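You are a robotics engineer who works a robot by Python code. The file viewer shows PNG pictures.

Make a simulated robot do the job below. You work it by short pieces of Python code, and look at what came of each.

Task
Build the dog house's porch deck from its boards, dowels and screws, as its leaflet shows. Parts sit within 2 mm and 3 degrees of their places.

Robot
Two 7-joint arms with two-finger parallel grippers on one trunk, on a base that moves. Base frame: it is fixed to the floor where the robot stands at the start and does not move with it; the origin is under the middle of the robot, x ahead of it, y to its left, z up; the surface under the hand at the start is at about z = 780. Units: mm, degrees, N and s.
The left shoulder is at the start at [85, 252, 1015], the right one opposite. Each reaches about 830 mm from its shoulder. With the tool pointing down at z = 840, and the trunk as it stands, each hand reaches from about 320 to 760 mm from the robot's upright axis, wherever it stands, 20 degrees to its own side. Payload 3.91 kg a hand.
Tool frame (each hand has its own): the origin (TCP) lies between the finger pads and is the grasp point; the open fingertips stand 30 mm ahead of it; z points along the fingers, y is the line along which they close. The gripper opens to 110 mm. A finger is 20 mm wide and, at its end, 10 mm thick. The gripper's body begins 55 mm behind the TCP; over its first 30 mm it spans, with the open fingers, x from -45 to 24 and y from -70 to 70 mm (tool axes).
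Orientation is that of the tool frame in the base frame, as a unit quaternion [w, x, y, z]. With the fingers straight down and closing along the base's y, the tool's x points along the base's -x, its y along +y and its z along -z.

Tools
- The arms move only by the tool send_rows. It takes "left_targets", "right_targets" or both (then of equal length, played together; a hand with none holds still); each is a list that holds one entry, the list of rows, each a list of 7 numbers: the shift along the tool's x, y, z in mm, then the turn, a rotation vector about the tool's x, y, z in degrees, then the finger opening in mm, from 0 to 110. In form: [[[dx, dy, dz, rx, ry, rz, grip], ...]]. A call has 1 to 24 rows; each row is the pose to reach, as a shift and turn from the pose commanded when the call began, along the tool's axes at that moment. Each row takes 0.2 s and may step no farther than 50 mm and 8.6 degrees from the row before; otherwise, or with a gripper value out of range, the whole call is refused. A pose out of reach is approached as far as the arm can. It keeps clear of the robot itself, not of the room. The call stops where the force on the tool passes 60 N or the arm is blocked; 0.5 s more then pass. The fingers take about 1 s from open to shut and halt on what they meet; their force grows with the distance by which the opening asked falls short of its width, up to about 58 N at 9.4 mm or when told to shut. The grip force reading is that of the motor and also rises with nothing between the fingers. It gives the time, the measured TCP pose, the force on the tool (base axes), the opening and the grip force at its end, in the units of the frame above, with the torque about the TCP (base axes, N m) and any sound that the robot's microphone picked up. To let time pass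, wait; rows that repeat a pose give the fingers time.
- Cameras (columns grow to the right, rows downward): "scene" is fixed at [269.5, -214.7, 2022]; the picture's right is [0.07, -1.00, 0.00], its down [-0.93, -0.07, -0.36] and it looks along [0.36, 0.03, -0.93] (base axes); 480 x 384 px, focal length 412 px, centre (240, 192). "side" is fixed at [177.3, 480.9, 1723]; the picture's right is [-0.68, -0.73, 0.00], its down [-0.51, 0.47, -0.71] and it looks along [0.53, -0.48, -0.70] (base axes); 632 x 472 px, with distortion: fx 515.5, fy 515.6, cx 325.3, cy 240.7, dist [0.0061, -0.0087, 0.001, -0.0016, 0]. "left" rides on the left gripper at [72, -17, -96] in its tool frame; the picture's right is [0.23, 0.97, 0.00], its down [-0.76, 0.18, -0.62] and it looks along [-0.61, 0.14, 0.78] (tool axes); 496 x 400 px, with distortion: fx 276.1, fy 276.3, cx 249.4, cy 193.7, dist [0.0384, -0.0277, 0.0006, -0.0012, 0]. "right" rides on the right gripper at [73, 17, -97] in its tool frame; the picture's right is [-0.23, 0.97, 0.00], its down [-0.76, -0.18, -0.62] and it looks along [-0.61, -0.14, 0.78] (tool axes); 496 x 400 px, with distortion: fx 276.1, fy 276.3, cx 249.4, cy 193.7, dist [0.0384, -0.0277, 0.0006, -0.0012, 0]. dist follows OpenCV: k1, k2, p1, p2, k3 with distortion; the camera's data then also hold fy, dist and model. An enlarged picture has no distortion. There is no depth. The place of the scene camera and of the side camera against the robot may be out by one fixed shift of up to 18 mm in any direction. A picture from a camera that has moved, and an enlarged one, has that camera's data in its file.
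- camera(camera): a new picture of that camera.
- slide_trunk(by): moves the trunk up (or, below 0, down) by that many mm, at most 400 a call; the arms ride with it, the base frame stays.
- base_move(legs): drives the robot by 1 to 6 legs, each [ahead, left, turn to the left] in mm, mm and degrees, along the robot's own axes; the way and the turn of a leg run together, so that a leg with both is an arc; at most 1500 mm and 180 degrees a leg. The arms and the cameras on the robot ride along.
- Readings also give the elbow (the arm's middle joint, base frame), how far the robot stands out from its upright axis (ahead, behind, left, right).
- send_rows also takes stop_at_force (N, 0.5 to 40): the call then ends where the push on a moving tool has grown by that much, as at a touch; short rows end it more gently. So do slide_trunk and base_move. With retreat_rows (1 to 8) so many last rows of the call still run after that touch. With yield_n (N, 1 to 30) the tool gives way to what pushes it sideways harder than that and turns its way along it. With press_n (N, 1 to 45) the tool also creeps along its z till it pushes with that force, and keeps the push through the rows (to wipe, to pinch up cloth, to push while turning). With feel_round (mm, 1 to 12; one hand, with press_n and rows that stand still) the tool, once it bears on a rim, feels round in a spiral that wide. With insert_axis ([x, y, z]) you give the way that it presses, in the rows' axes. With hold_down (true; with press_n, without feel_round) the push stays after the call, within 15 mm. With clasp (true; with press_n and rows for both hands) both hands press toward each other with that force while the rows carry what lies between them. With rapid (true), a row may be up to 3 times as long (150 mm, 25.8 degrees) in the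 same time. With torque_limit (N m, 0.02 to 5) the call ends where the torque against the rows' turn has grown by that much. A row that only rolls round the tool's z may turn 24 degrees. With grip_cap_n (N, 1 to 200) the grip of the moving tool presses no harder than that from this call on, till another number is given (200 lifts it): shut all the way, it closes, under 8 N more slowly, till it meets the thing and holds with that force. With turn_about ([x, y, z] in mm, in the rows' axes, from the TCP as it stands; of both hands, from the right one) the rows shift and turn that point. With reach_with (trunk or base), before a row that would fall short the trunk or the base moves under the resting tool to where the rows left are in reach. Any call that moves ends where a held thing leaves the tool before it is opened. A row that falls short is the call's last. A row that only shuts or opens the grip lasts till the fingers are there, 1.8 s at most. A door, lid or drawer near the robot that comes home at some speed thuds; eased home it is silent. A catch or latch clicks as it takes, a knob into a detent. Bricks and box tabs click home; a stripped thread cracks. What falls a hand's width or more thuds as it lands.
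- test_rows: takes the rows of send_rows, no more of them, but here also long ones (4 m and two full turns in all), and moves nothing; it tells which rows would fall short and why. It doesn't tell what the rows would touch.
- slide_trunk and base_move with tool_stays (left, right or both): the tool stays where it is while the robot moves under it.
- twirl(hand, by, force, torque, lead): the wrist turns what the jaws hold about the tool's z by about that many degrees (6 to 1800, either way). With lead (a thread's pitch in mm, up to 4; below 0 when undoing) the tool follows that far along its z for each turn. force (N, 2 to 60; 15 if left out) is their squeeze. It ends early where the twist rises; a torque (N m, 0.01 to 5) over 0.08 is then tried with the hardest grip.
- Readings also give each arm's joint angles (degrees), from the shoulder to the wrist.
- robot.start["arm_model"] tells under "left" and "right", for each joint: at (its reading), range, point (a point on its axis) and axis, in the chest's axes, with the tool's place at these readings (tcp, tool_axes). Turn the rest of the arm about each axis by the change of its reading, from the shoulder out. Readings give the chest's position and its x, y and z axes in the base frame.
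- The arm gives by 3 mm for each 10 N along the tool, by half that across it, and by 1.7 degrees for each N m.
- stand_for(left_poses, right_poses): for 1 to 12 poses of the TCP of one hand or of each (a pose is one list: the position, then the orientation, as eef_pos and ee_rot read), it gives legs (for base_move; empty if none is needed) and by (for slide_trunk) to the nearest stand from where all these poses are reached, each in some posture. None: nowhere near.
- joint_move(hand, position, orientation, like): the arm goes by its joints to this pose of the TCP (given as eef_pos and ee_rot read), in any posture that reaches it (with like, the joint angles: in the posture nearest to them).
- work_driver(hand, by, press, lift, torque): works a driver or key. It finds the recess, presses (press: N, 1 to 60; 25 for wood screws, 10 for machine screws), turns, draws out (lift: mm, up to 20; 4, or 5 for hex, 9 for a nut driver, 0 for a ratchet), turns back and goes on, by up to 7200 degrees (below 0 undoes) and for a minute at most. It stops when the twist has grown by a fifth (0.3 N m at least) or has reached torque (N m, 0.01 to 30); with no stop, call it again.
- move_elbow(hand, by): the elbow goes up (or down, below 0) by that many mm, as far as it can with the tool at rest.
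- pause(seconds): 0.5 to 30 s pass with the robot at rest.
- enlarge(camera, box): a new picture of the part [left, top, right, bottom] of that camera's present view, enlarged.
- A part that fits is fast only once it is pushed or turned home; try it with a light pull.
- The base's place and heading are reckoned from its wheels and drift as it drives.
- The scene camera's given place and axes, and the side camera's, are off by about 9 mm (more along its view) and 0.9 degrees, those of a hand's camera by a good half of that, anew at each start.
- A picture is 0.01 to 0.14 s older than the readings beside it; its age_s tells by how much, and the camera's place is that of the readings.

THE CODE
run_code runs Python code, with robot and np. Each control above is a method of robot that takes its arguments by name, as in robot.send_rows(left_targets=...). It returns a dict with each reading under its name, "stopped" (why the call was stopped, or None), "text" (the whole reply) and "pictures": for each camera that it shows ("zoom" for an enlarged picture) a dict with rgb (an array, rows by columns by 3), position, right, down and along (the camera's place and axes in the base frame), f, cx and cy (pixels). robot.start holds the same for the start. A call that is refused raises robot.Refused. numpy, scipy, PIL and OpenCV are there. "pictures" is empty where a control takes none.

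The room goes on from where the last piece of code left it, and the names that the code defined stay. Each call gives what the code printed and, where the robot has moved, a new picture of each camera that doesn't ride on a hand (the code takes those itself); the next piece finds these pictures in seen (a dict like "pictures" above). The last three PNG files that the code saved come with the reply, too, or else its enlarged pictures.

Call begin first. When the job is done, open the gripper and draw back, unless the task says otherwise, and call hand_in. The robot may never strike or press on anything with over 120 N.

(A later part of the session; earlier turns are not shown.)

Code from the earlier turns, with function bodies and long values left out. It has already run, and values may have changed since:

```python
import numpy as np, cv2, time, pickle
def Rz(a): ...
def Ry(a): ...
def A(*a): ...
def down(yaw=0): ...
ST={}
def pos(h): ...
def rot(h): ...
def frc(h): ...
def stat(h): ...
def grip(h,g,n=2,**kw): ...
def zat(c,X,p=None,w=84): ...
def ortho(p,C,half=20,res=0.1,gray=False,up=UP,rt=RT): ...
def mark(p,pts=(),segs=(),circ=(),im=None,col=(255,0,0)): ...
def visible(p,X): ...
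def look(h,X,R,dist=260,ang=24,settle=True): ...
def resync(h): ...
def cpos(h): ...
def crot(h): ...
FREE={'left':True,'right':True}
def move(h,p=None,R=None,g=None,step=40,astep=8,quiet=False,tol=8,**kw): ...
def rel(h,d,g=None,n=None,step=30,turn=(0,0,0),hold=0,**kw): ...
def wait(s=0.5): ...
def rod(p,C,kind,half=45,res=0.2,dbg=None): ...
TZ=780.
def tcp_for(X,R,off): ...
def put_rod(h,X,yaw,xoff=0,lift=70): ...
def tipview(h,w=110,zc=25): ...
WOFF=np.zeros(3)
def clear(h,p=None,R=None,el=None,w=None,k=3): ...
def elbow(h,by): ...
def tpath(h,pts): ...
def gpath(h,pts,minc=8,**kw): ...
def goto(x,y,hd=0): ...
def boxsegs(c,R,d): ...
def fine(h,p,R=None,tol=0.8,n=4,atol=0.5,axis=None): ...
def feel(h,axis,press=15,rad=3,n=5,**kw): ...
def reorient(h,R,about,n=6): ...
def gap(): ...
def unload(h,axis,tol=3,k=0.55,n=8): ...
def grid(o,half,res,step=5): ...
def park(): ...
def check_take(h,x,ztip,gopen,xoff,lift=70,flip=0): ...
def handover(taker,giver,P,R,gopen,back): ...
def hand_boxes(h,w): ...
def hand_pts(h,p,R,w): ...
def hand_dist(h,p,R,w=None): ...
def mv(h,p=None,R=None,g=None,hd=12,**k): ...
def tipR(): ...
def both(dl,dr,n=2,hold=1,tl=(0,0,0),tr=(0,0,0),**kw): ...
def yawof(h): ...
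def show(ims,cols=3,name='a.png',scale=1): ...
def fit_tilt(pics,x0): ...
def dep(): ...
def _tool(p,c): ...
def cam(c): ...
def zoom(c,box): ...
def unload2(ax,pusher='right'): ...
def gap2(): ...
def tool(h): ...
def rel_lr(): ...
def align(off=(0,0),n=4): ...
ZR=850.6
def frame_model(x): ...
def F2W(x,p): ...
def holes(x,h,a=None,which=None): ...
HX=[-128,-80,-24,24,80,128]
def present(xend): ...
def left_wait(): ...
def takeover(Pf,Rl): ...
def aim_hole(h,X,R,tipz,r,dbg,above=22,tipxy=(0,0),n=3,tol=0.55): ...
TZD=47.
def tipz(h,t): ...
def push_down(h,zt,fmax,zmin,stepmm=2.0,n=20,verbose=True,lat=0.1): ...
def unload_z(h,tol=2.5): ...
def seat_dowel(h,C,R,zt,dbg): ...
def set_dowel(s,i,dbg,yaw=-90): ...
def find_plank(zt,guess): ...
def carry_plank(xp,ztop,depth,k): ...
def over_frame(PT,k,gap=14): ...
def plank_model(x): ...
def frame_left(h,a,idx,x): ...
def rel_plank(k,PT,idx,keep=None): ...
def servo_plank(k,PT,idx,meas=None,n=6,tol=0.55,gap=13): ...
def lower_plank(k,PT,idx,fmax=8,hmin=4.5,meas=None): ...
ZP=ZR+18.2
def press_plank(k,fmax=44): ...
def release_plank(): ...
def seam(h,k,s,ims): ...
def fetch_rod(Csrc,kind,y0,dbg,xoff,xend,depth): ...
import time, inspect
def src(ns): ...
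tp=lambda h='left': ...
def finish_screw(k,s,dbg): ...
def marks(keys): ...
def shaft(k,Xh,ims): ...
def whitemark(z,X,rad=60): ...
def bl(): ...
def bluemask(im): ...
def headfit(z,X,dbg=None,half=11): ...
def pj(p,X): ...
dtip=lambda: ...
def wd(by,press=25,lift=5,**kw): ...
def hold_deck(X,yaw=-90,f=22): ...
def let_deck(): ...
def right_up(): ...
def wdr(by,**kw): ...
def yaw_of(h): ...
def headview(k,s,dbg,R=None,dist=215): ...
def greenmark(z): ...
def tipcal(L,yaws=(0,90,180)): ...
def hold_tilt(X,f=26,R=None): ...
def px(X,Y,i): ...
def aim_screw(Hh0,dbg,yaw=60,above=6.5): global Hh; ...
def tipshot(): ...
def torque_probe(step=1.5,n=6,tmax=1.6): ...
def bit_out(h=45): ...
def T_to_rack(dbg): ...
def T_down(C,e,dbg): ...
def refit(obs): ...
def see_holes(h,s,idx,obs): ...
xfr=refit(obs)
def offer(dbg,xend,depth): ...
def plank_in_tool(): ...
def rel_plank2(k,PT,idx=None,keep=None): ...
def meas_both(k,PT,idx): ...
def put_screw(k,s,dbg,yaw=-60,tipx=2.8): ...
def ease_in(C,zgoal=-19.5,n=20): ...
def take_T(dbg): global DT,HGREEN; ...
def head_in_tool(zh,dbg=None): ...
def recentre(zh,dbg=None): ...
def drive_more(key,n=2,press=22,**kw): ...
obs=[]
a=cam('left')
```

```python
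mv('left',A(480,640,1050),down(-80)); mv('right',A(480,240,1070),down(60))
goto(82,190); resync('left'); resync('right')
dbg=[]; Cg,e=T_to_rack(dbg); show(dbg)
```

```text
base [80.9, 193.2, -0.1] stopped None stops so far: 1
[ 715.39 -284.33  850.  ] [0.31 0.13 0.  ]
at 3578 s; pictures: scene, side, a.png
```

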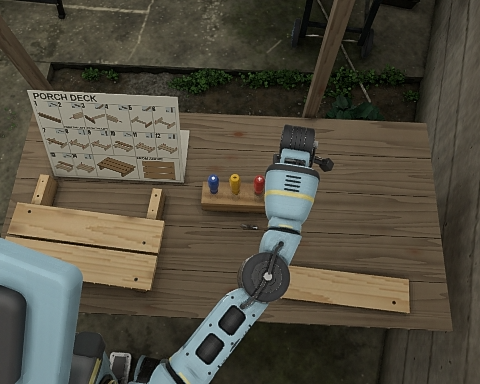

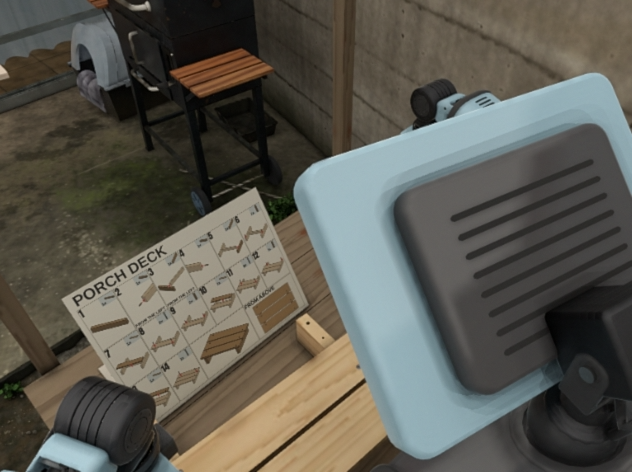

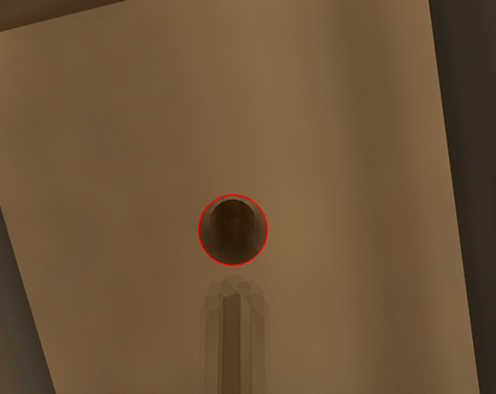

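```python
print(WOFF); WOFF=WOFF+A(5,7.7,0)[:len(WOFF)]
dbg=[]; T_down(Cg,e+crot('right')[:,0]*0.4*A(1,1,0),dbg); HGREEN=Cg.copy()
def see_heads(h,keys,obs,guess):
    wait(); a=cam(h)
    for k,s in keys:
        m=(-104+104*k+24*s,176*s,ZP); X=F2W(guess,m)
        if visible(a,X):
            z=zat(h,X,a,100); c,rr=headfit(z,X,None,half=18)
            print(h,(k,s),(c-X)[:2],round(rr,2))
            if 4.6<rr<5.4: obs.append((m,c))
xfr=A(538,270,0.1); obs=[]
mv('left',A(520,470,1040),down(-90),g=100); look('left',F2W(xfr,(50,176,ZR)),down(-90)@Ry(8),280); see_holes('left',1,(4,5),obs); see_heads('left',[(1,1)],obs,xfr)
mv('right',A(540,-100,1040),down(60)); mv('right',A(560,60,1030),down(90),g=100); look('right',F2W(xfr,(50,-176,ZR)),down(90)@Ry(8),280); see_holes('right',-1,(4,5),obs); see_heads('right',[(1,-1)],obs,xfr)
xfr=refit(obs); show(dbg)
```

```text
[ 2. 15.  0.]
True [ 716.5 -287.8  914.6] [-0.4 -0.2  0.2] [(-1, 'T', 'hand'), (8, 'red', 'hand'), (52, 'rack', 'hand')]
at [ 591.2 -281.  1039. ] elb [297.0, -352.7, 1172.8] [(105, 'red', 'hand'), (112, 'T', 'hand'), (155, 'yellow', 'hand')]
left 1 4 [-1.8  -3.22]
left 1 5 [-1.56 -3.12]
left (1, 1) [-2.05 -3.25] 5.04
right -1 4 [ 0.12 -4.31]
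right -1 5 [ 0.14 -4.18]
right (1, -1) [-0.25 -4.8 ] 5.0
frame [537.1  265.83   0.39] rms 0.44022829168067573
at 3604 s; pictures: scene, side, a.png
```

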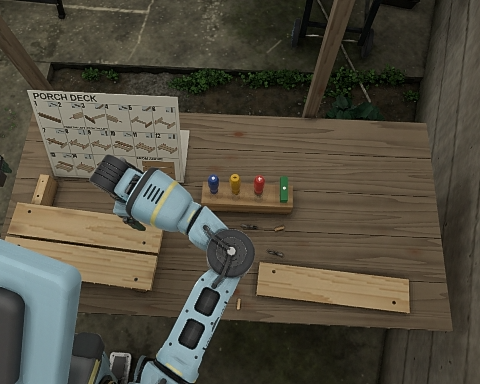

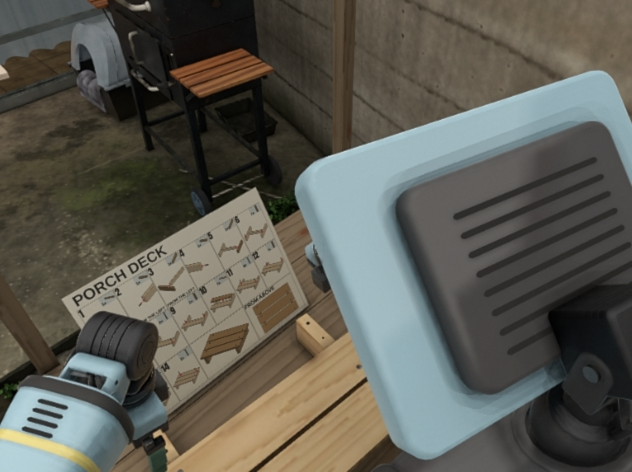

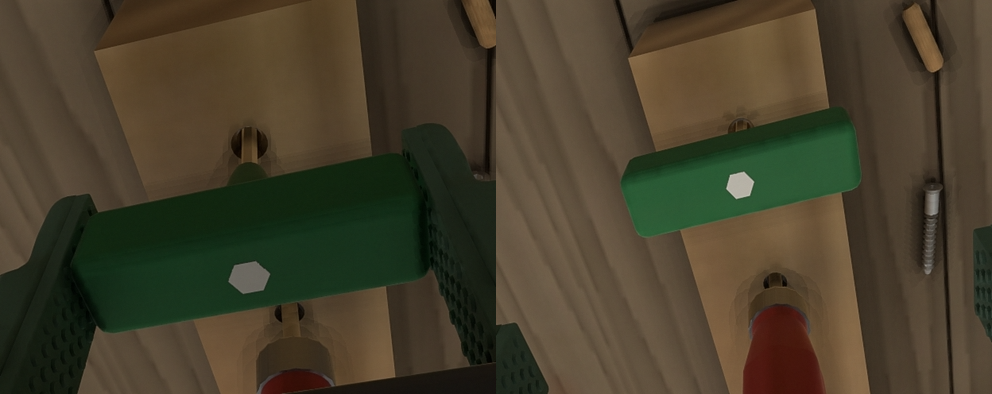

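```python
mv('right',A(520,-80,1000),down(30),g=26)
dbg=[]; Pf,Rl=fetch_rod(A(394,-196,784),'d',0,dbg,12,27.3,13.6); show(dbg)
```

```text
at [ 395.6 -197.1  984.8] elb [156.8, -394.2, 1184.2] [(257, 'blue', 'hand'), (258, 'yellow', 'hand'), (260, 'T', 'hand')]
[ 391.04 -201.16  784.  ] [-1.   -0.04  0.  ] 2.2878116352212094 [(232, 'T', 'hand'), (240, 'rack', 'hand'), (244, 'yellow', 'hand')]
took right touch z 810.5 w 5.9 5.9 g 58.2 F [0.  0.1 0.5]
at 3632 s; pictures: scene, side, a.png
```

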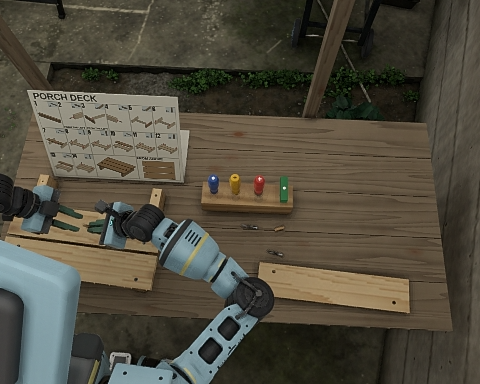

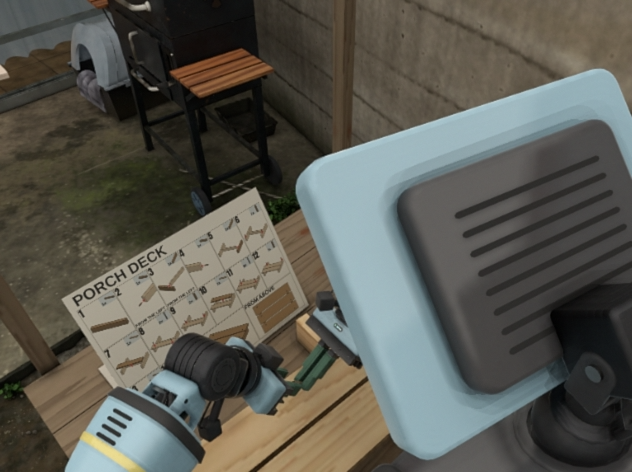

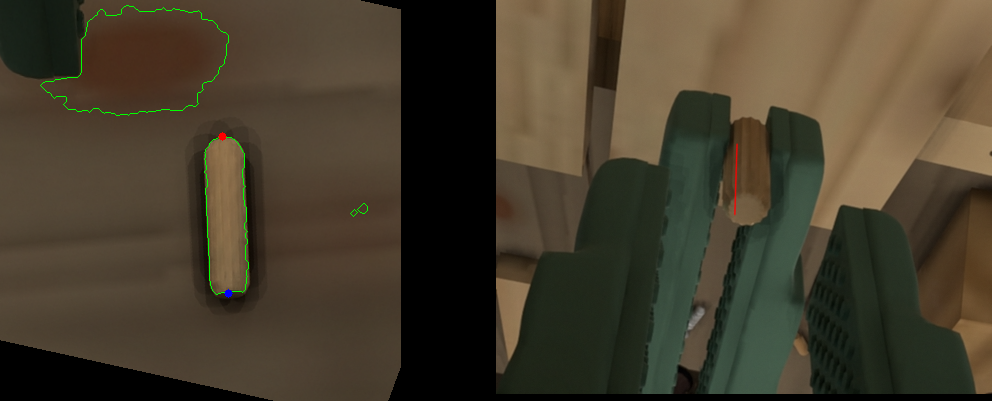

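```python
takeover(Pf,Rl); X=F2W(xfr,(HX[4],176,ZR)); print(X,clear('left',X+A(0,0,40),down(0),np.array(ST['left_elbow']),40))
dbg=[]; z=set_dowel(1,4,dbg,yaw=0); show(dbg)
```

```text
left w 5.9 [3.1 0.9 0.3] [-3.9 -0.3  0.3]
[615.9  442.38 850.6 ] [(140, 'leaflet', 'hand'), (431, 'rack', 'hand'), (437, 'blue', 'hand')]
hole [616.85 442.22 850.6 ] 3.98 1.0 left to go [0.84 0.53]
first touch [-0.35  0.87 -7.8 ] [-1.3  2.1  2.7]
[(-7.8, 6), (-9.4, 8), (-9.9, 9), (-10.8, 12), (-12.2, 14)] [-2.7  1.7 13.8]
top at 22.40005999988
[(21.9, 5), (21.9, 6), (20.6, 12), (20.4, 16), (19.7, 17), (19.0, 20), (18.6, 21), (16.4, 23), (16.5, 25), (16.3, 26), (14.8, 29), (14.5, 30), (12.6, 33), (13.8, 34), (11.9, 38), (10.7, 40), (10.0, 42), (8.6, 45), (8.5, 48), (8.5, 51)] [-6.8  4.9 51.3]
home at 8.30029999819999
at 3686 s; pictures: scene, side, a.png
```

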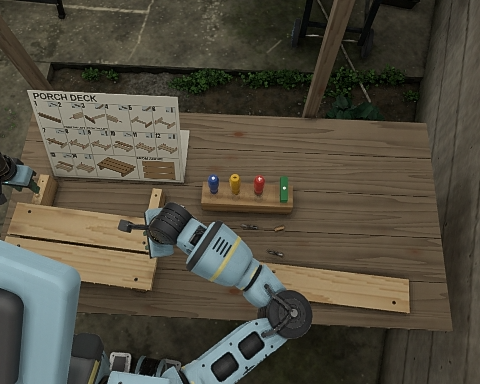

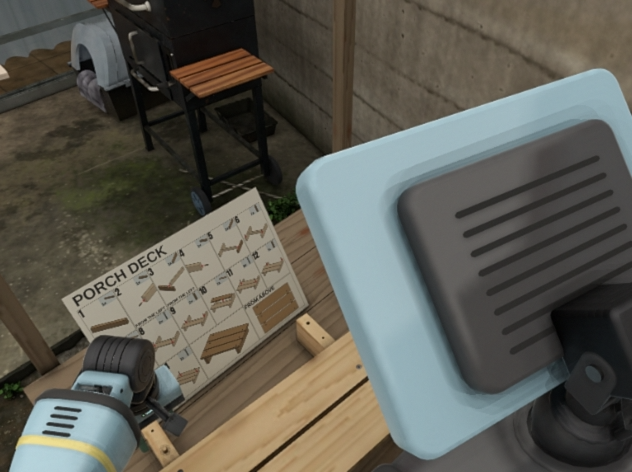

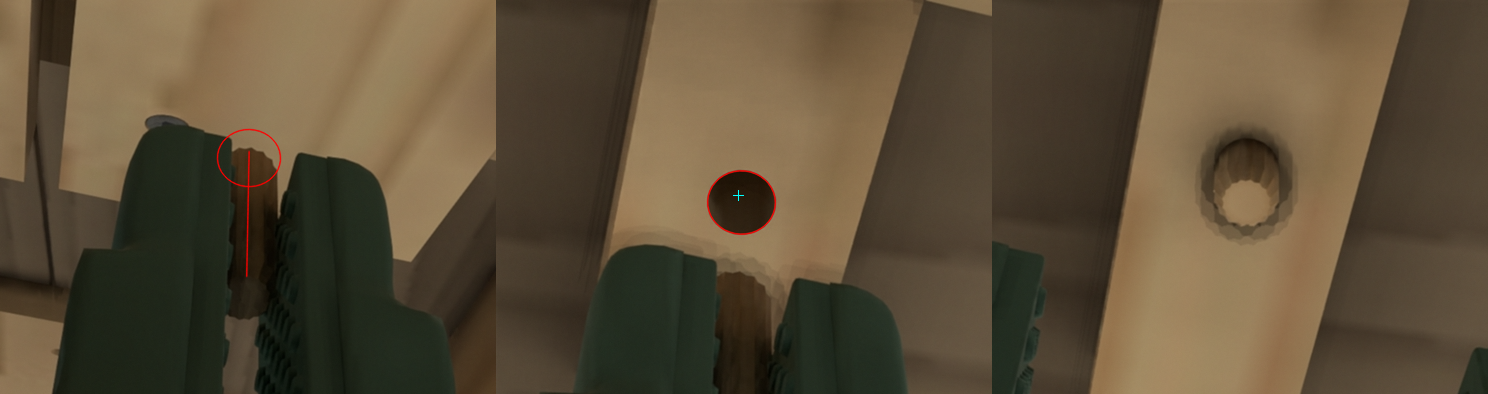

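```python
rel('left',A(0,0,50),step=25); left_wait()
gpath('right',[(A(540,-200,985),down(0)),(A(560,-260,930),down(10))],g=60); wait(); a=cam('right'); dbg=[]
Cd=A(631,-296,784); z=zat('right',Cd,a,100); rd=rod(z,Cd,'d',dbg=dbg); print(rd)
Cs=A(629,-206,784); z=zat('right',Cs,a,110); rs_=rod(z,Cs,'s',dbg=dbg); print(rs_)
show([a]+dbg)
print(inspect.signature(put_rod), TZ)
```

```text
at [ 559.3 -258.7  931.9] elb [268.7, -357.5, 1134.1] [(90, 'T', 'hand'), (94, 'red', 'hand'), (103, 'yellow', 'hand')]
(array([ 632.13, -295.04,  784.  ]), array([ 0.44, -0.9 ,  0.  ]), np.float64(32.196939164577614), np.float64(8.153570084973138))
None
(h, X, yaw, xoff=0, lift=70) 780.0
at 3694 s; pictures: scene, side, a.png
```

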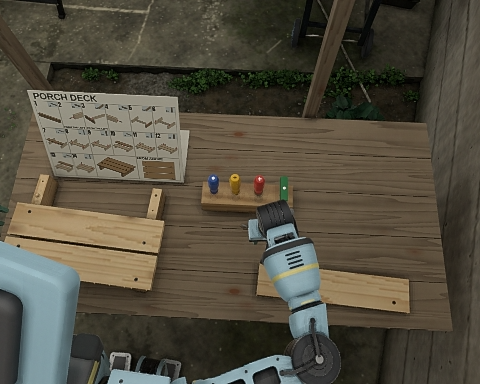

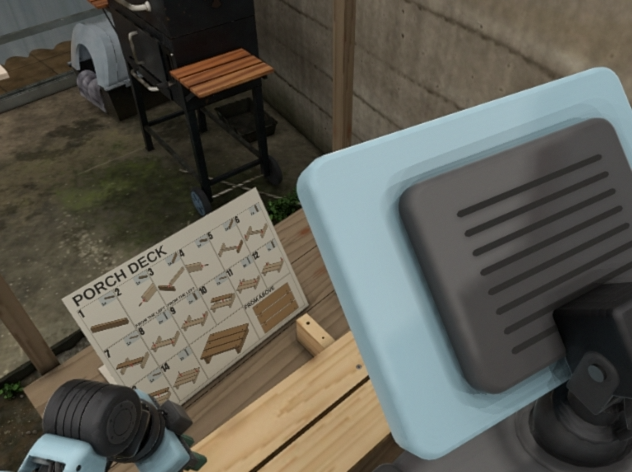

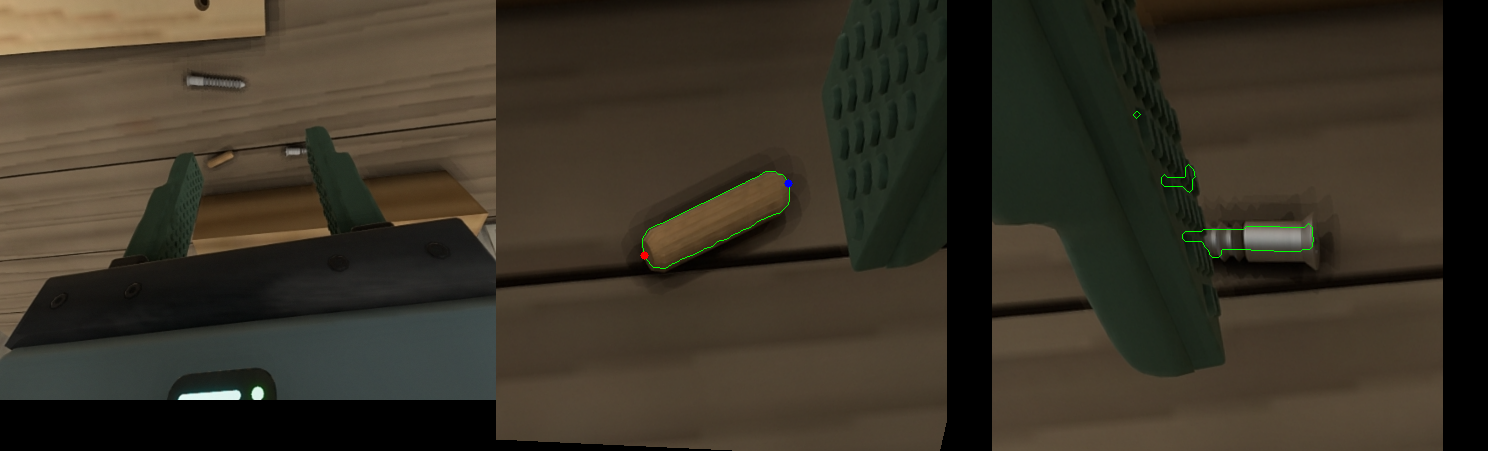

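```python
def relocate(C,yaw,g,Xd,yawd,tilt=-18,cap=15,wmin=20):
    R=down(yaw)@Ry(tilt); xo=4.5; P_=tcp_for(A(C[0],C[1],TZ+1),R,[xo,0,30]); z0=TZ+30*np.cos(np.radians(tilt))+10*abs(np.sin(np.radians(tilt)))
    gpath('right',[(A(P_[0]-25,P_[1],900),R)],g=g); gpath('right',[(A(P_[0],P_[1],z0+25),R)],step=15); gpath('right',[(A(P_[0],P_[1],z0+9),R)],step=8)
    fine('right',A(P_[0],P_[1],z0+9),R,tol=1.0,n=3); wait(); dbg.append(tipview('right',150,35))
    r=rel('right',A(0,0,-15),n=12,stop_at_force=2.5); zt=pos('right')[2]; print('touch',zt-z0,bool(r['stopped']),clear('right')); assert zt<z0+3 and zt>z0-3
    rel('right',A(0,0,0.8),n=1,hold=1); grip('right',0,4,grip_cap_n=cap); wait(1); w=ST['right_width']; print('w',w,ST['right_grasp_force']); dbg.append(tipview('right',150,35)); assert w>wmin
    rel('right',A(-4,0,14),n=3); rel('right',A(-30,0,30),step=15); assert ST['right_width']>wmin
    Rd=down(yawd)@Ry(tilt); Pd=tcp_for(A(Xd[0],Xd[1],TZ+1),Rd,[xo,0,30])
    gpath('right',[(A(Pd[0],Pd[1],z0+45),Rd)],step=25); mv('right',A(Pd[0],Pd[1],z0+9),Rd,step=12)
    r=rel('right',A(0,0,-15),n=12,stop_at_force=2.5); print('down',pos('right')[2]-z0); rel('right',A(0,0,0.4),n=1,hold=1)
    grip('right',w+5,2); grip('right',g,2,grip_cap_n=200); rel('right',A(0,0,15),n=3); rel('right',A(0,0,60),step=25); wait(); dbg.append(zat('right',A(Xd[0],Xd[1],784),None,150))
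dbg=[]; relocate(rd[0],26.0,44,(520,-130),10); show(dbg)
```

```text
at [ 605.  -298.4  900.4] elb [249.4, -367.5, 1128.5] [(45, 'T', 'hand'), (51, 'rack', 'hand'), (84, 'red', 'hand')]
Traceback (most recent call last):
  File "code212", line 12, in <module>
    dbg=[]; relocate(rd[0],26.0,44,(520,-130),10); show(dbg)
            ~~~~~~~~^^^^^^^^^^^^^^^^^^^^^^^^^^^^^
  File "code212", line 3, in relocate
    gpath('right',[(A(P_[0]-25,P_[1],900),R)],g=g); gpath('right',[(A(P_[0],P_[1],z0+25),R)],step=15); gpath('right',[(A(P_[0],P_[1],z0+9),R)],step=8)
                                                    ~~~~~^^^^^^^^^^^^^^^^^^^^^^^^^^^^^^^^^^^^^^^^^^^^
  File "code43", line 9, in gpath
    if worst[0]<minc: raise RuntimeError(f'clearance {worst} on the way to {p}')
                      ^^^^^^^^^^^^^^^^^^^^^^^^^^^^^^^^^^^^^^^^^^^^^^^^^^^^^^^^^^
RuntimeError: clearance (6, 'rack', 'hand') on the way to [ 627.64 -297.23  836.62]
at 3695 s; pictures: scene, side
```

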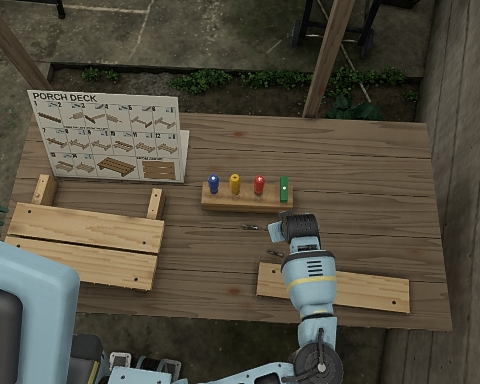

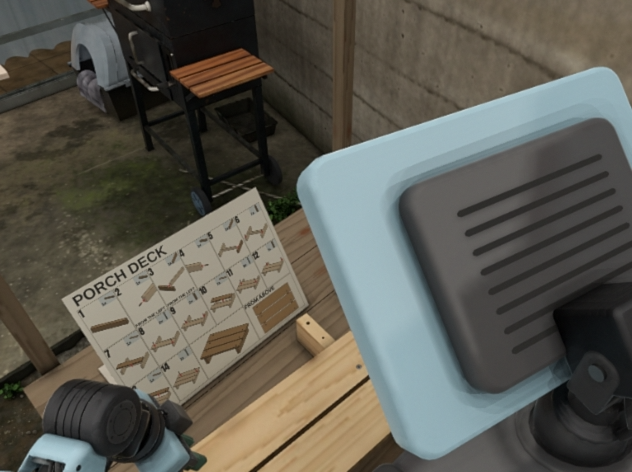

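```python
wait(); a=cam('right'); o=ortho(a,A(660,-270,780),110,0.3); show([grid(np.clip(o*1.6,0,255),110,0.3,20),a],2)
R=down(26)@Ry(-18)
for zz in(840,820,811.6): print(clear('right',A(627.6,-297.2,zz),R,np.array(ST['right_elbow']),44,k=4))
```

```text
[(6, 'rack', 'hand'), (16, 'T', 'hand'), (63, 'red', 'hand'), (94, 'yellow', 'hand')]
[(6, 'rack', 'hand'), (16, 'T', 'hand'), (63, 'red', 'hand'), (94, 'yellow', 'hand')]
[(6, 'rack', 'hand'), (16, 'T', 'hand'), (63, 'red', 'hand'), (94, 'yellow', 'hand')]
at 3696 s; pictures: scene, side, a.png
```

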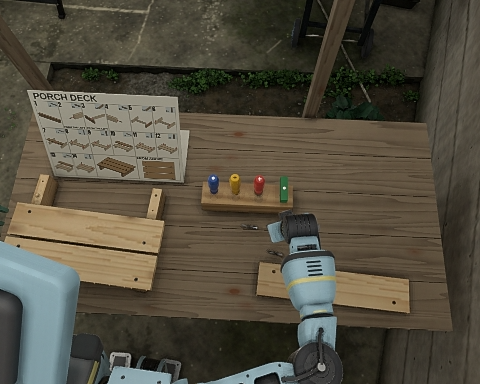

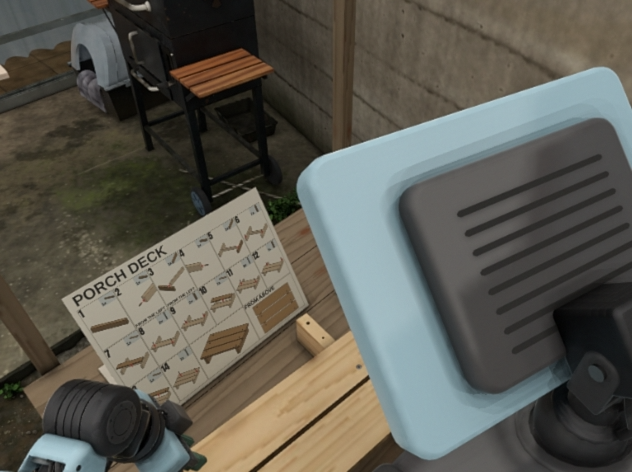

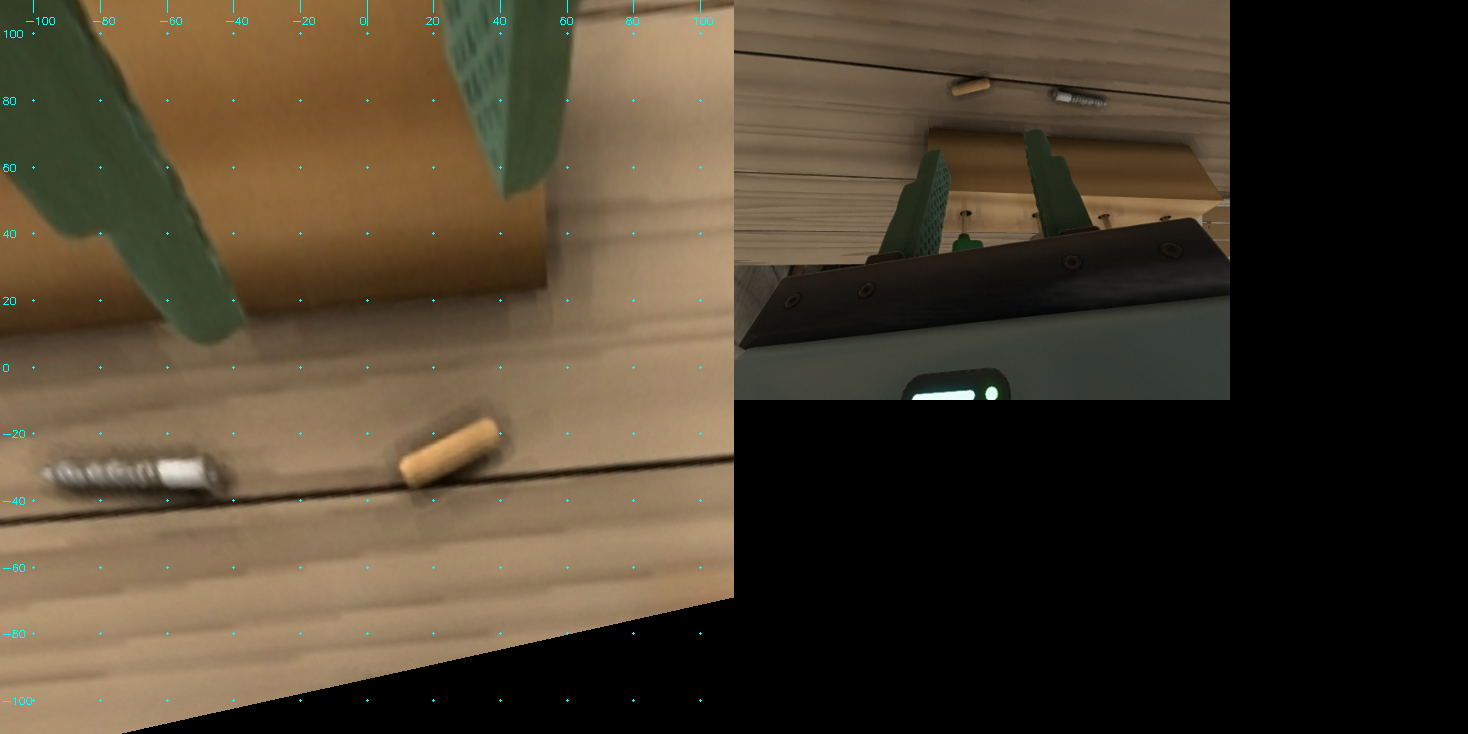

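```python
def relocate(C,yaw,g,Xd,yawd,tilt=-18,cap=15,wmin=20):
    R=down(yaw)@Ry(tilt); xo=4.5; P_=tcp_for(A(C[0],C[1],TZ+1),R,[xo,0,30]); z0=TZ+30*np.cos(np.radians(tilt))+10*abs(np.sin(np.radians(tilt)))
    gpath('right',[(A(P_[0]-25,P_[1],900),R)],g=g); gpath('right',[(A(P_[0]-20,P_[1],z0+30),R)],step=15)
    c=clear('right',A(P_[0],P_[1],z0),R,np.array(ST['right_elbow']),g); print(c); assert c[0][0]>3
    r=move('right',A(P_[0],P_[1],z0+9),R,step=4,stop_at_force=3); assert not r['stopped']
    fine('right',A(P_[0],P_[1],z0+9),R,tol=1.0,n=3); wait(); dbg.append(tipview('right',150,35))
    r=rel('right',A(0,0,-15),n=12,stop_at_force=2.5); zt=pos('right')[2]; print('touch',zt-z0,bool(r['stopped']),clear('right')); assert zt<z0+3 and zt>z0-3
    rel('right',A(0,0,0.8),n=1,hold=1); grip('right',0,4,grip_cap_n=cap); wait(1); w=ST['right_width']; print('w',w,ST['right_grasp_force']); dbg.append(tipview('right',150,35)); assert w>wmin
    rel('right',A(-4,0,14),n=3); rel('right',A(-30,0,30),step=15); assert ST['right_width']>wmin
    Rd=down(yawd)@Ry(tilt); Pd=tcp_for(A(Xd[0],Xd[1],TZ+1),Rd,[xo,0,30])
    gpath('right',[(A(Pd[0],Pd[1],z0+45),Rd)],step=25); mv('right',A(Pd[0],Pd[1],z0+9),Rd,step=12)
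    r=rel('right',A(0,0,-15),n=12,stop_at_force=2.5); print('down',pos('right')[2]-z0); rel('right',A(0,0,0.4),n=1,hold=1)
    grip('right',w+5,2); grip('right',g,2,grip_cap_n=200); rel('right',A(0,0,15),n=3); rel('right',A(0,0,60),step=25); wait(); dbg.append(zat('right',A(Xd[0],Xd[1],784),None,150))
dbg=[]; relocate(rd[0]+A(0.5,0.3,0),26.0,44,(540,-140),35); show(dbg)
```

```text
at [ 603.5 -296.8  900.6] elb [250.3, -367.4, 1132.0] [(46, 'T', 'hand'), (52, 'rack', 'hand'), (85, 'red', 'hand')]
at [ 607.9 -295.9  843. ] elb [262.0, -355.7, 1108.0] [(26, 'rack', 'hand'), (28, 'T', 'hand'), (81, 'red', 'hand')]
[(5, 'rack', 'hand'), (15, 'T', 'hand'), (62, 'red', 'hand')]
touch -0.021865432604045054 True [(5, 'rack', 'hand'), (15, 'T', 'hand'), (62, 'red', 'hand')]
w 29.5 15.7
at [ 537.7 -139.8  857.2] elb [251.1, -361.1, 1106.3] [(93, 'yellow', 'hand'), (95, 'rack', 'hand'), (96, 'red', 'hand')]
down 1.3781345673959322
at 3721 s; pictures: scene, side, a.png
```

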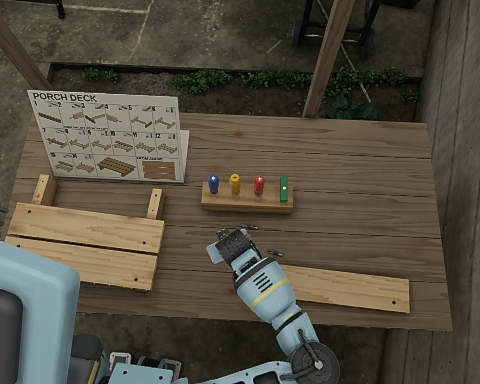

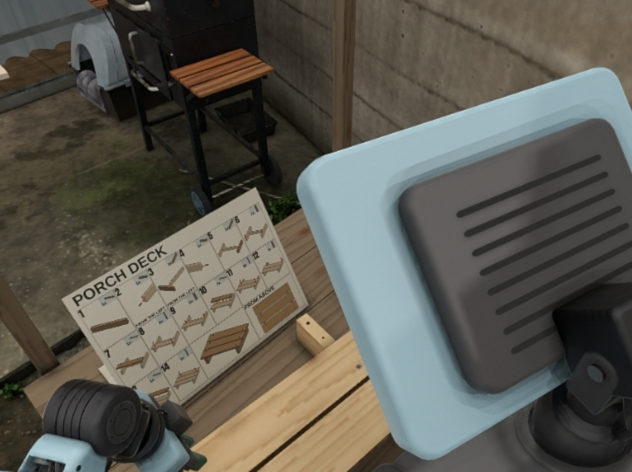

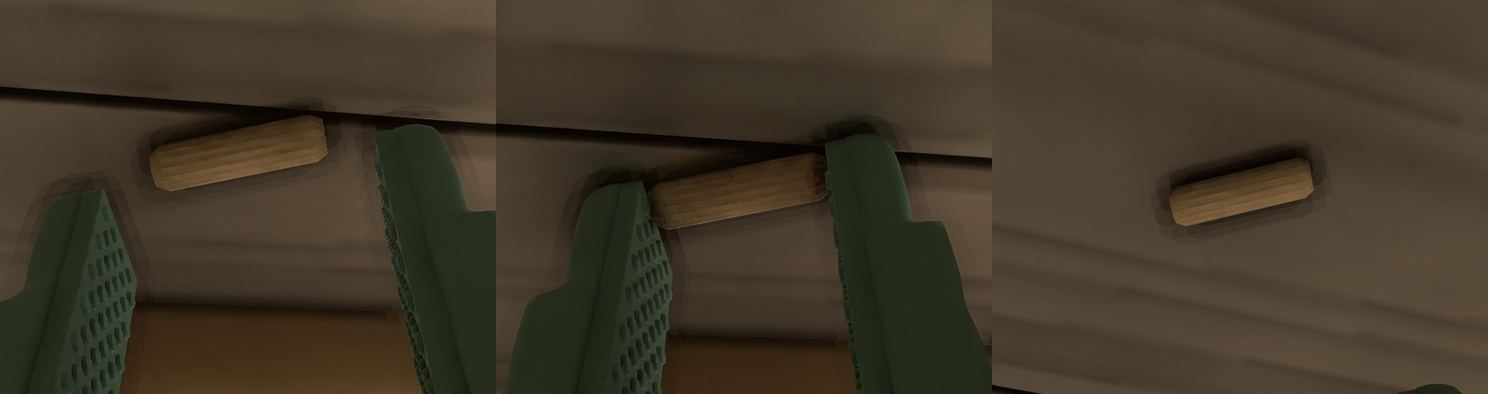

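```python
rel('right',A(0,0,60),step=30,g=26)
dbg=[]; Pf,Rl=fetch_rod(A(540,-140,784),'d',-55,dbg,12,27.3,13.6); show(dbg)
```

```text
at [ 539.5 -141.5  984.9] elb [306.3, -336.8, 1124.5] [(97, 'yellow', 'hand'), (106, 'blue', 'hand'), (122, 'red', 'hand')]
[ 541.59 -140.41  784.  ] [-0.57  0.82  0.  ] -55.13752085404223 [(66, 'yellow', 'hand'), (78, 'blue', 'hand'), (87, 'rack', 'hand')]
took right touch z 810.8 w 5.9 5.9 g 58.5 F [0.5 0.4 0.5]
at 3745 s; pictures: scene, side, a.png
```

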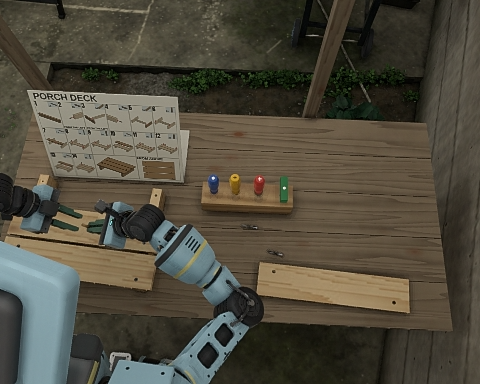

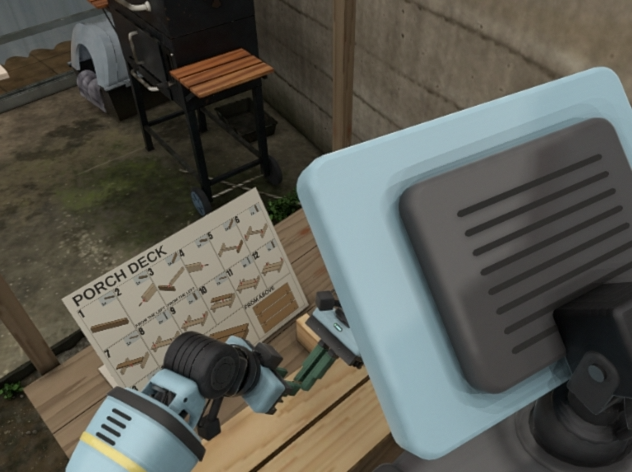

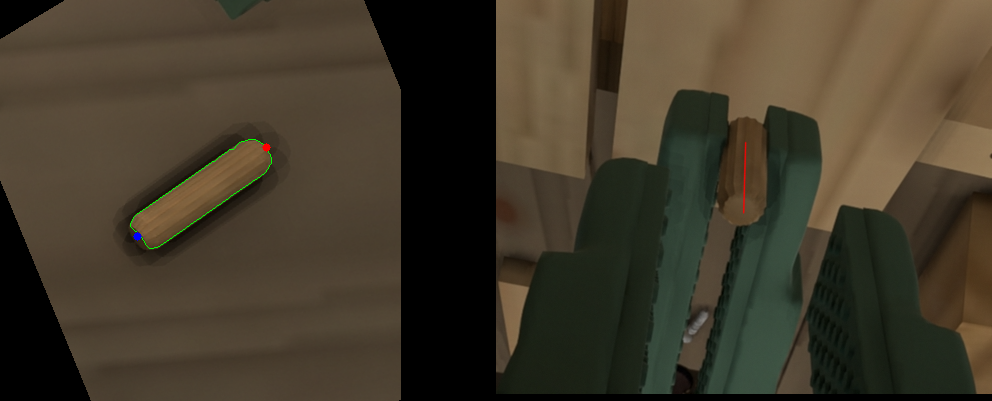

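```python
takeover(Pf,Rl); mv('right',A(460,-170,1030),down(-10)); mv('left',A(500,280,1010),down(-60))
X=F2W(xfr,(HX[5],-176,ZR)); print(X)
t=tpath('left',[(X+A(0,0,120),down(-60)),(X+A(0,0,25),down(-60))]); print(t)
if t!='ok':
    goto(130,70); resync('left'); resync('right')
    print(tpath('left',[(X+A(0,0,120),down(-60)),(X+A(0,0,25),down(-60))]))
print(clear('left',X+A(0,0,38),down(-60),np.array(ST['left_elbow']),40)); show([tipview('left',100,35)])
```

```text
left w 5.8 [2.  0.  0.6] [-1.2  0.2  2.8]
[666.3   90.71 850.6 ]
left hand would fall short: row 1, 2 (row 1: the arm would meet the robot's body; short by 11.0 mm and 0.0 degrees; the last pose is in reach with the trunk moved by -100.0 mm; with reach_with the robot looks for a place
base [130.5, 71.2, 0.4] stopped None stops so far: 1
ok
[(79, 'leaflet', 'hand'), (98, 'blue', 'hand'), (117, 'rack', 'hand')]
at 3762 s; pictures: scene, side, a.png
```

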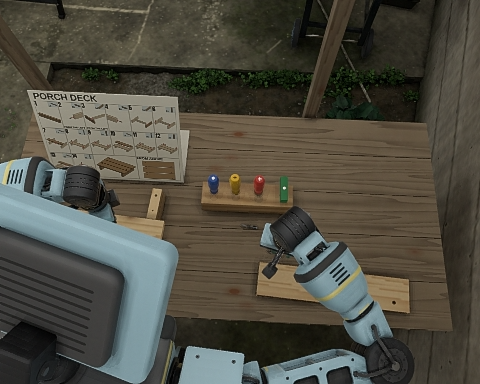

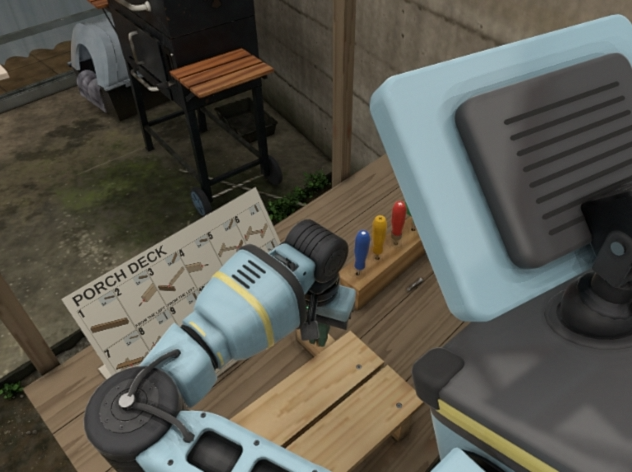

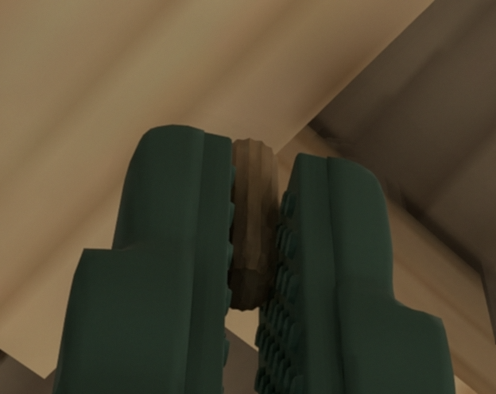

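```python
dbg=[]; R=down(-60)
C,e=aim_hole('left',X,R,TZD,4,dbg); FREE['left']=False
rel('left',e+A(0,0,-17),n=6); r=rel('left',A(0,0,-12),n=12,stop_at_force=4)
d=tipz('left',TZD)-C; print('first touch',d,frc('left'))
if not r['stopped']:
    r=rel('left',A(0,0,-4),n=5,stop_at_force=4); d=tipz('left',TZD)-C; print(d)
if d[2]>-3:
    feel('left',A(0,0,-1),14,3); d=tipz('left',TZD)-C; print('after feel',d,rot('left')[:,2])
    assert d[2]<-3.5
z=seat_dowel('left',C,R,TZD,dbg); show(dbg)
```

```text
hole [666.02  92.97 850.6 ] 3.97 1.0 left to go [-0.12 -0.02]
first touch [-0.09 -1.2  -5.3 ] [-1.6 -0.5  3. ]
[(-5.2, 3), (-7.0, 5), (-7.9, 8), (-8.8, 8), (-11.0, 12), (-11.0, 15), (-11.5, 15), (-13.2, 12)] [-0.9 -2.4 11.7]
top at 19.800120005040185
[(19.8, 4), (19.1, 8), (20.3, 10), (20.7, 14), (19.4, 20), (19.0, 22), (17.6, 24), (17.5, 24), (17.4, 26), (16.0, 30), (13.9, 31), (13.1, 34), (12.4, 36), (11.6, 37), (10.9, 40), (9.4, 42), (8.6, 45), (8.5, 48), (7.9, 50), (10.0, 53)] [-5.3  3.6 53.3]
home at 9.600060062585271
at 3806 s; pictures: scene, side, a.png
```

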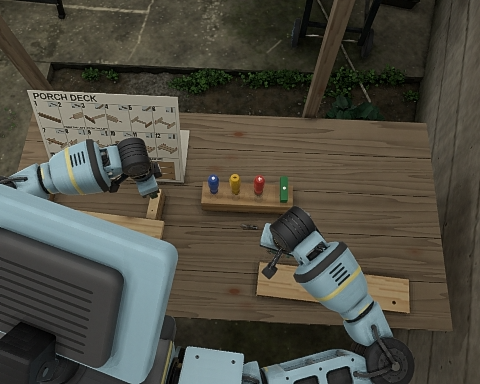

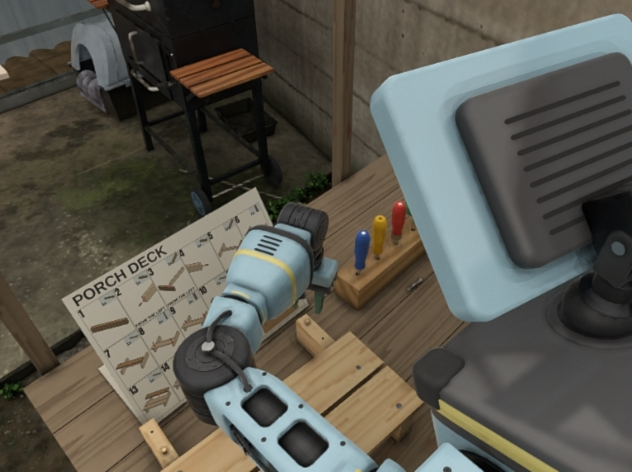

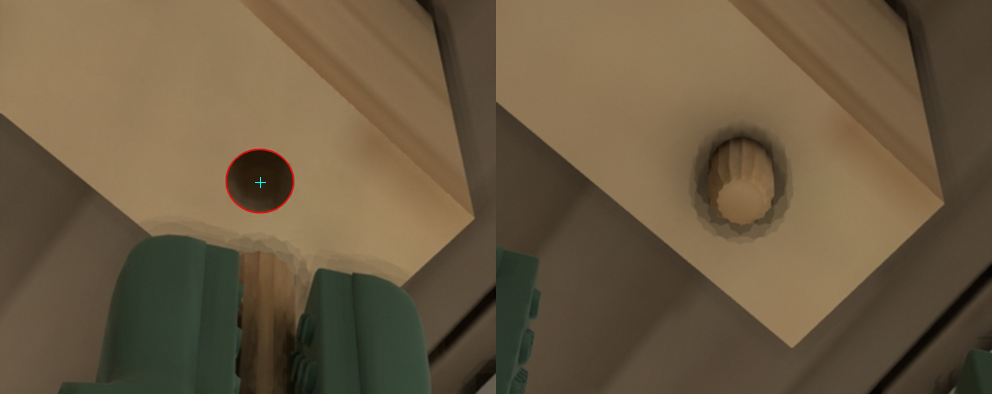

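```python
rel('left',A(0,0,60),step=25); mv('left',A(530,280,1030),down(-70),g=100)
goto(130,190); resync('left'); resync('right')
obs=[]
mv('left',A(540,470,1040),down(-90),g=100); look('left',F2W(xfr,(30,176,ZR)),down(-90)@Ry(8),280); see_holes('left',1,(5,),obs); see_heads('left',[(1,1),(0,1)],obs,xfr)
mv('right',A(540,-100,1040),down(60)); mv('right',A(560,60,1030),down(90),g=100); look('right',F2W(xfr,(30,-176,ZR)),down(90)@Ry(8),280); see_holes('right',-1,(4,),obs); see_heads('right',[(1,-1)],obs,xfr)
xfr=refit(obs)
mv('left',A(610,475,1030),down(-90+xfr[2])@Ry(8),g=110)
c=F2W(xfr,(104,0,ZP+25+15)); print(tpath('right',[(A(520,266,950),down(90)),(c+A(0,0,35),down(90)),(c-A(0,0,10),down(90))]))
gpath('right',[(A(520,-120,1030),down(45)),(A(470,-300,1030),down(0))],g=110)
xp,pr=find_plank(798.3,(470,-462,90.5)); print(xp)
show([mark(p,segs=[(A(xp[0],xp[1],798.3)+Rz(xp[3])@A(220*a,48*b,0),A(xp[0],xp[1],798.3)+Rz(xp[3])@A(220*c,48*d,0)) for a,b,c,d in((1,1,1,-1),(1,-1,-1,-1),(-1,-1,-1,1),(-1,1,1,1))]) for p in pr],2)
```

```text
base [129.7, 189.2, 0.3] stopped None stops so far: 1
left 1 5 [-2.72  4.35]
left (1, 1) [-2.75  4.3 ] 5.02
left (0, 1) [-2.4  3.9] 4.96
right -1 4 [-1.16  2.95]
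right (1, -1) [-1.05  2.45] 4.98
frame [535.23 269.32   0.62] rms 0.5410468733103464
ok
at [ 468.1 -302.1 1031.9] elb [175.8, -395.8, 1193.7] [(213, 'red', 'hand'), (218, 'T', 'hand'), (225, 'yellow', 'hand')]
fit [ 475.16 -465.8   797.46   91.19  440.     96.  ] n [27, 20, 25, 25] med 0.08
[ 475.16 -465.8   797.46   91.19  440.     96.  ]
at 3828 s; pictures: scene, side, a.png
```

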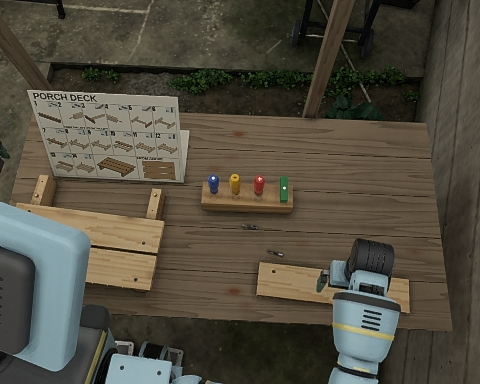

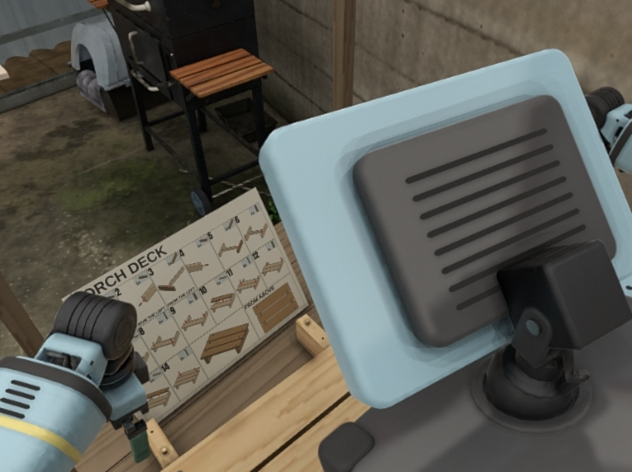

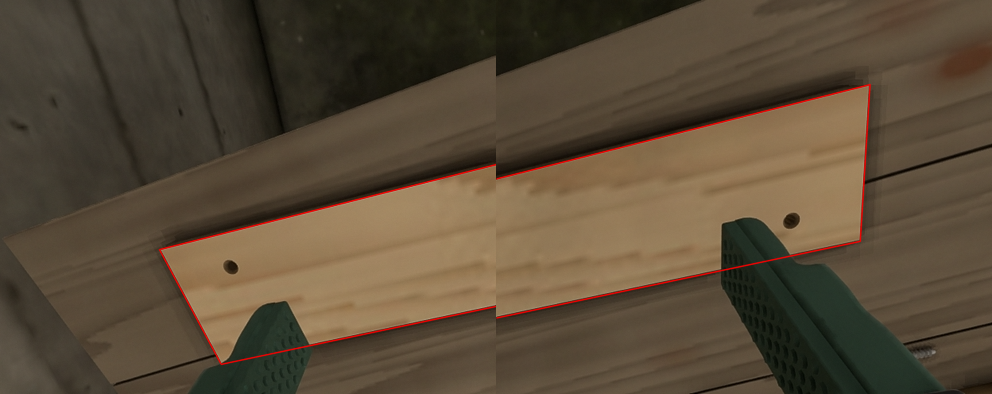

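```python
PT=carry_plank(xp,798.2,5.3,2); wait(1); pit=plank_in_tool(); print(pit)
for it in range(3):
    if 24.2<pit[1]<25.7: break
    FREE['right']=False; r=rel('right',A(0,0,-12),n=10,stop_at_force=3); z_=tool('right')[0][2]
    grip('right',103,2); rel('right',A(0,0,np.clip(25-pit[1],-2.5,2.5)),n=2,hold=1); grip('right',0,3); wait()
    pg,Rg=tool('right'); PT=Rg.T@(A(xp[0],xp[1],798.2)-pg); PT[1]=0
    rel('right',A(0,0,6),n=4); wait(1); pit=plank_in_tool(); print(pit,PT,frc('right'))
wait(4); print(plank_in_tool(),frc('right'),ST['right_width']); show([cam('right')])
```

```text
gripped w 94.6 F [ 0.1  0.7 -0.7] [ 473.8 -464.2  823.1]
lifted [-1.1 -0.5 -4.4] [-0.01, -0.01, 0.02] 94.6 top in tool [ 1.26  0.   24.14]
[ 0.03 24.09  0.16  0.07]
[ 0.03 25.1   0.12  0.12] [ 0.11  0.   24.1 ] [-0.2 -0.1 -3. ]
[ 0.04 25.11  0.12  0.11] [-1.  -0.3 -3.6] 94.5
at 3850 s; pictures: scene, side, a.png
```

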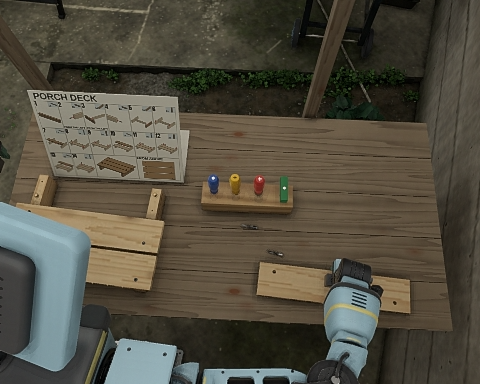

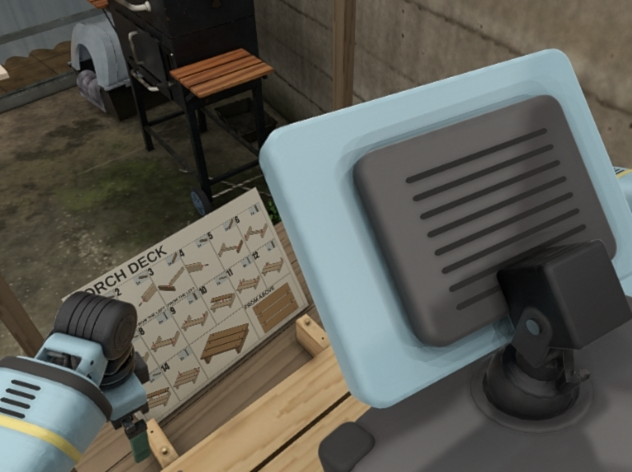

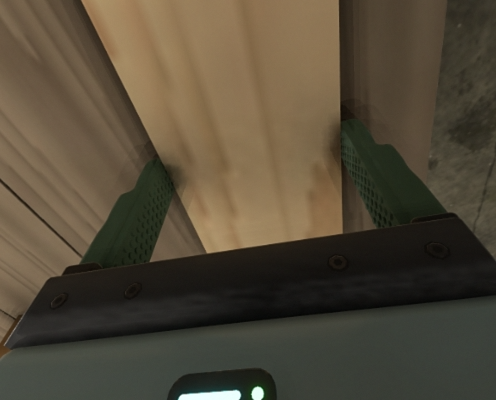

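```python
PT=A(0.3,0,24.9); FREE['right']=True; R=down(90+xfr[2]); c=F2W(xfr,(104,0,ZR+18+15))
mv('right',A(cpos('right')[0],cpos('right')[1],945),step=15); mv('right',A(520,0,948),R,step=25); mv('right',A(530,c[1],948),R,step=25)
mv('right',c-R@PT+A(0,0,35),R,step=20); mv('right',c-R@PT,R,step=8); FREE['right']=False; fine('right',c-R@PT,R,atol=0.25); wait()
def meas3(k,PT,idx=None,keep=None):
    E,x1=rel_plank2(k,PT,None,keep); return E-np.array([[0.4,-0.1,1.3],[-0.05,-0.15,1.0]]),x1
keep=[]; print(meas3(2,PT,None,keep)); show(keep,3); stat('right')
```

```text
(array([[-1.35,  0.68, 13.11],
       [-2.3 ,  0.55, 15.64]]), array([536.91, 270.21, 868.27,   0.52,   0.02,  -0.  ]))
right p [638.1 269.9 907.5] z [0.0, -0.0, -1.0] y [-1.0, -0.008, 0.0] F [ 0.5  0.1 -4.4] T [-0.04, 0.02, -0.01] w 94.5 g 57.4 q [97.6, -4.1, -85.7, 64.8, 75.5, -89.0, -21.6] elb [499.7, -5.4, 1111.0]
at 3867 s; pictures: scene, side, a.png
```

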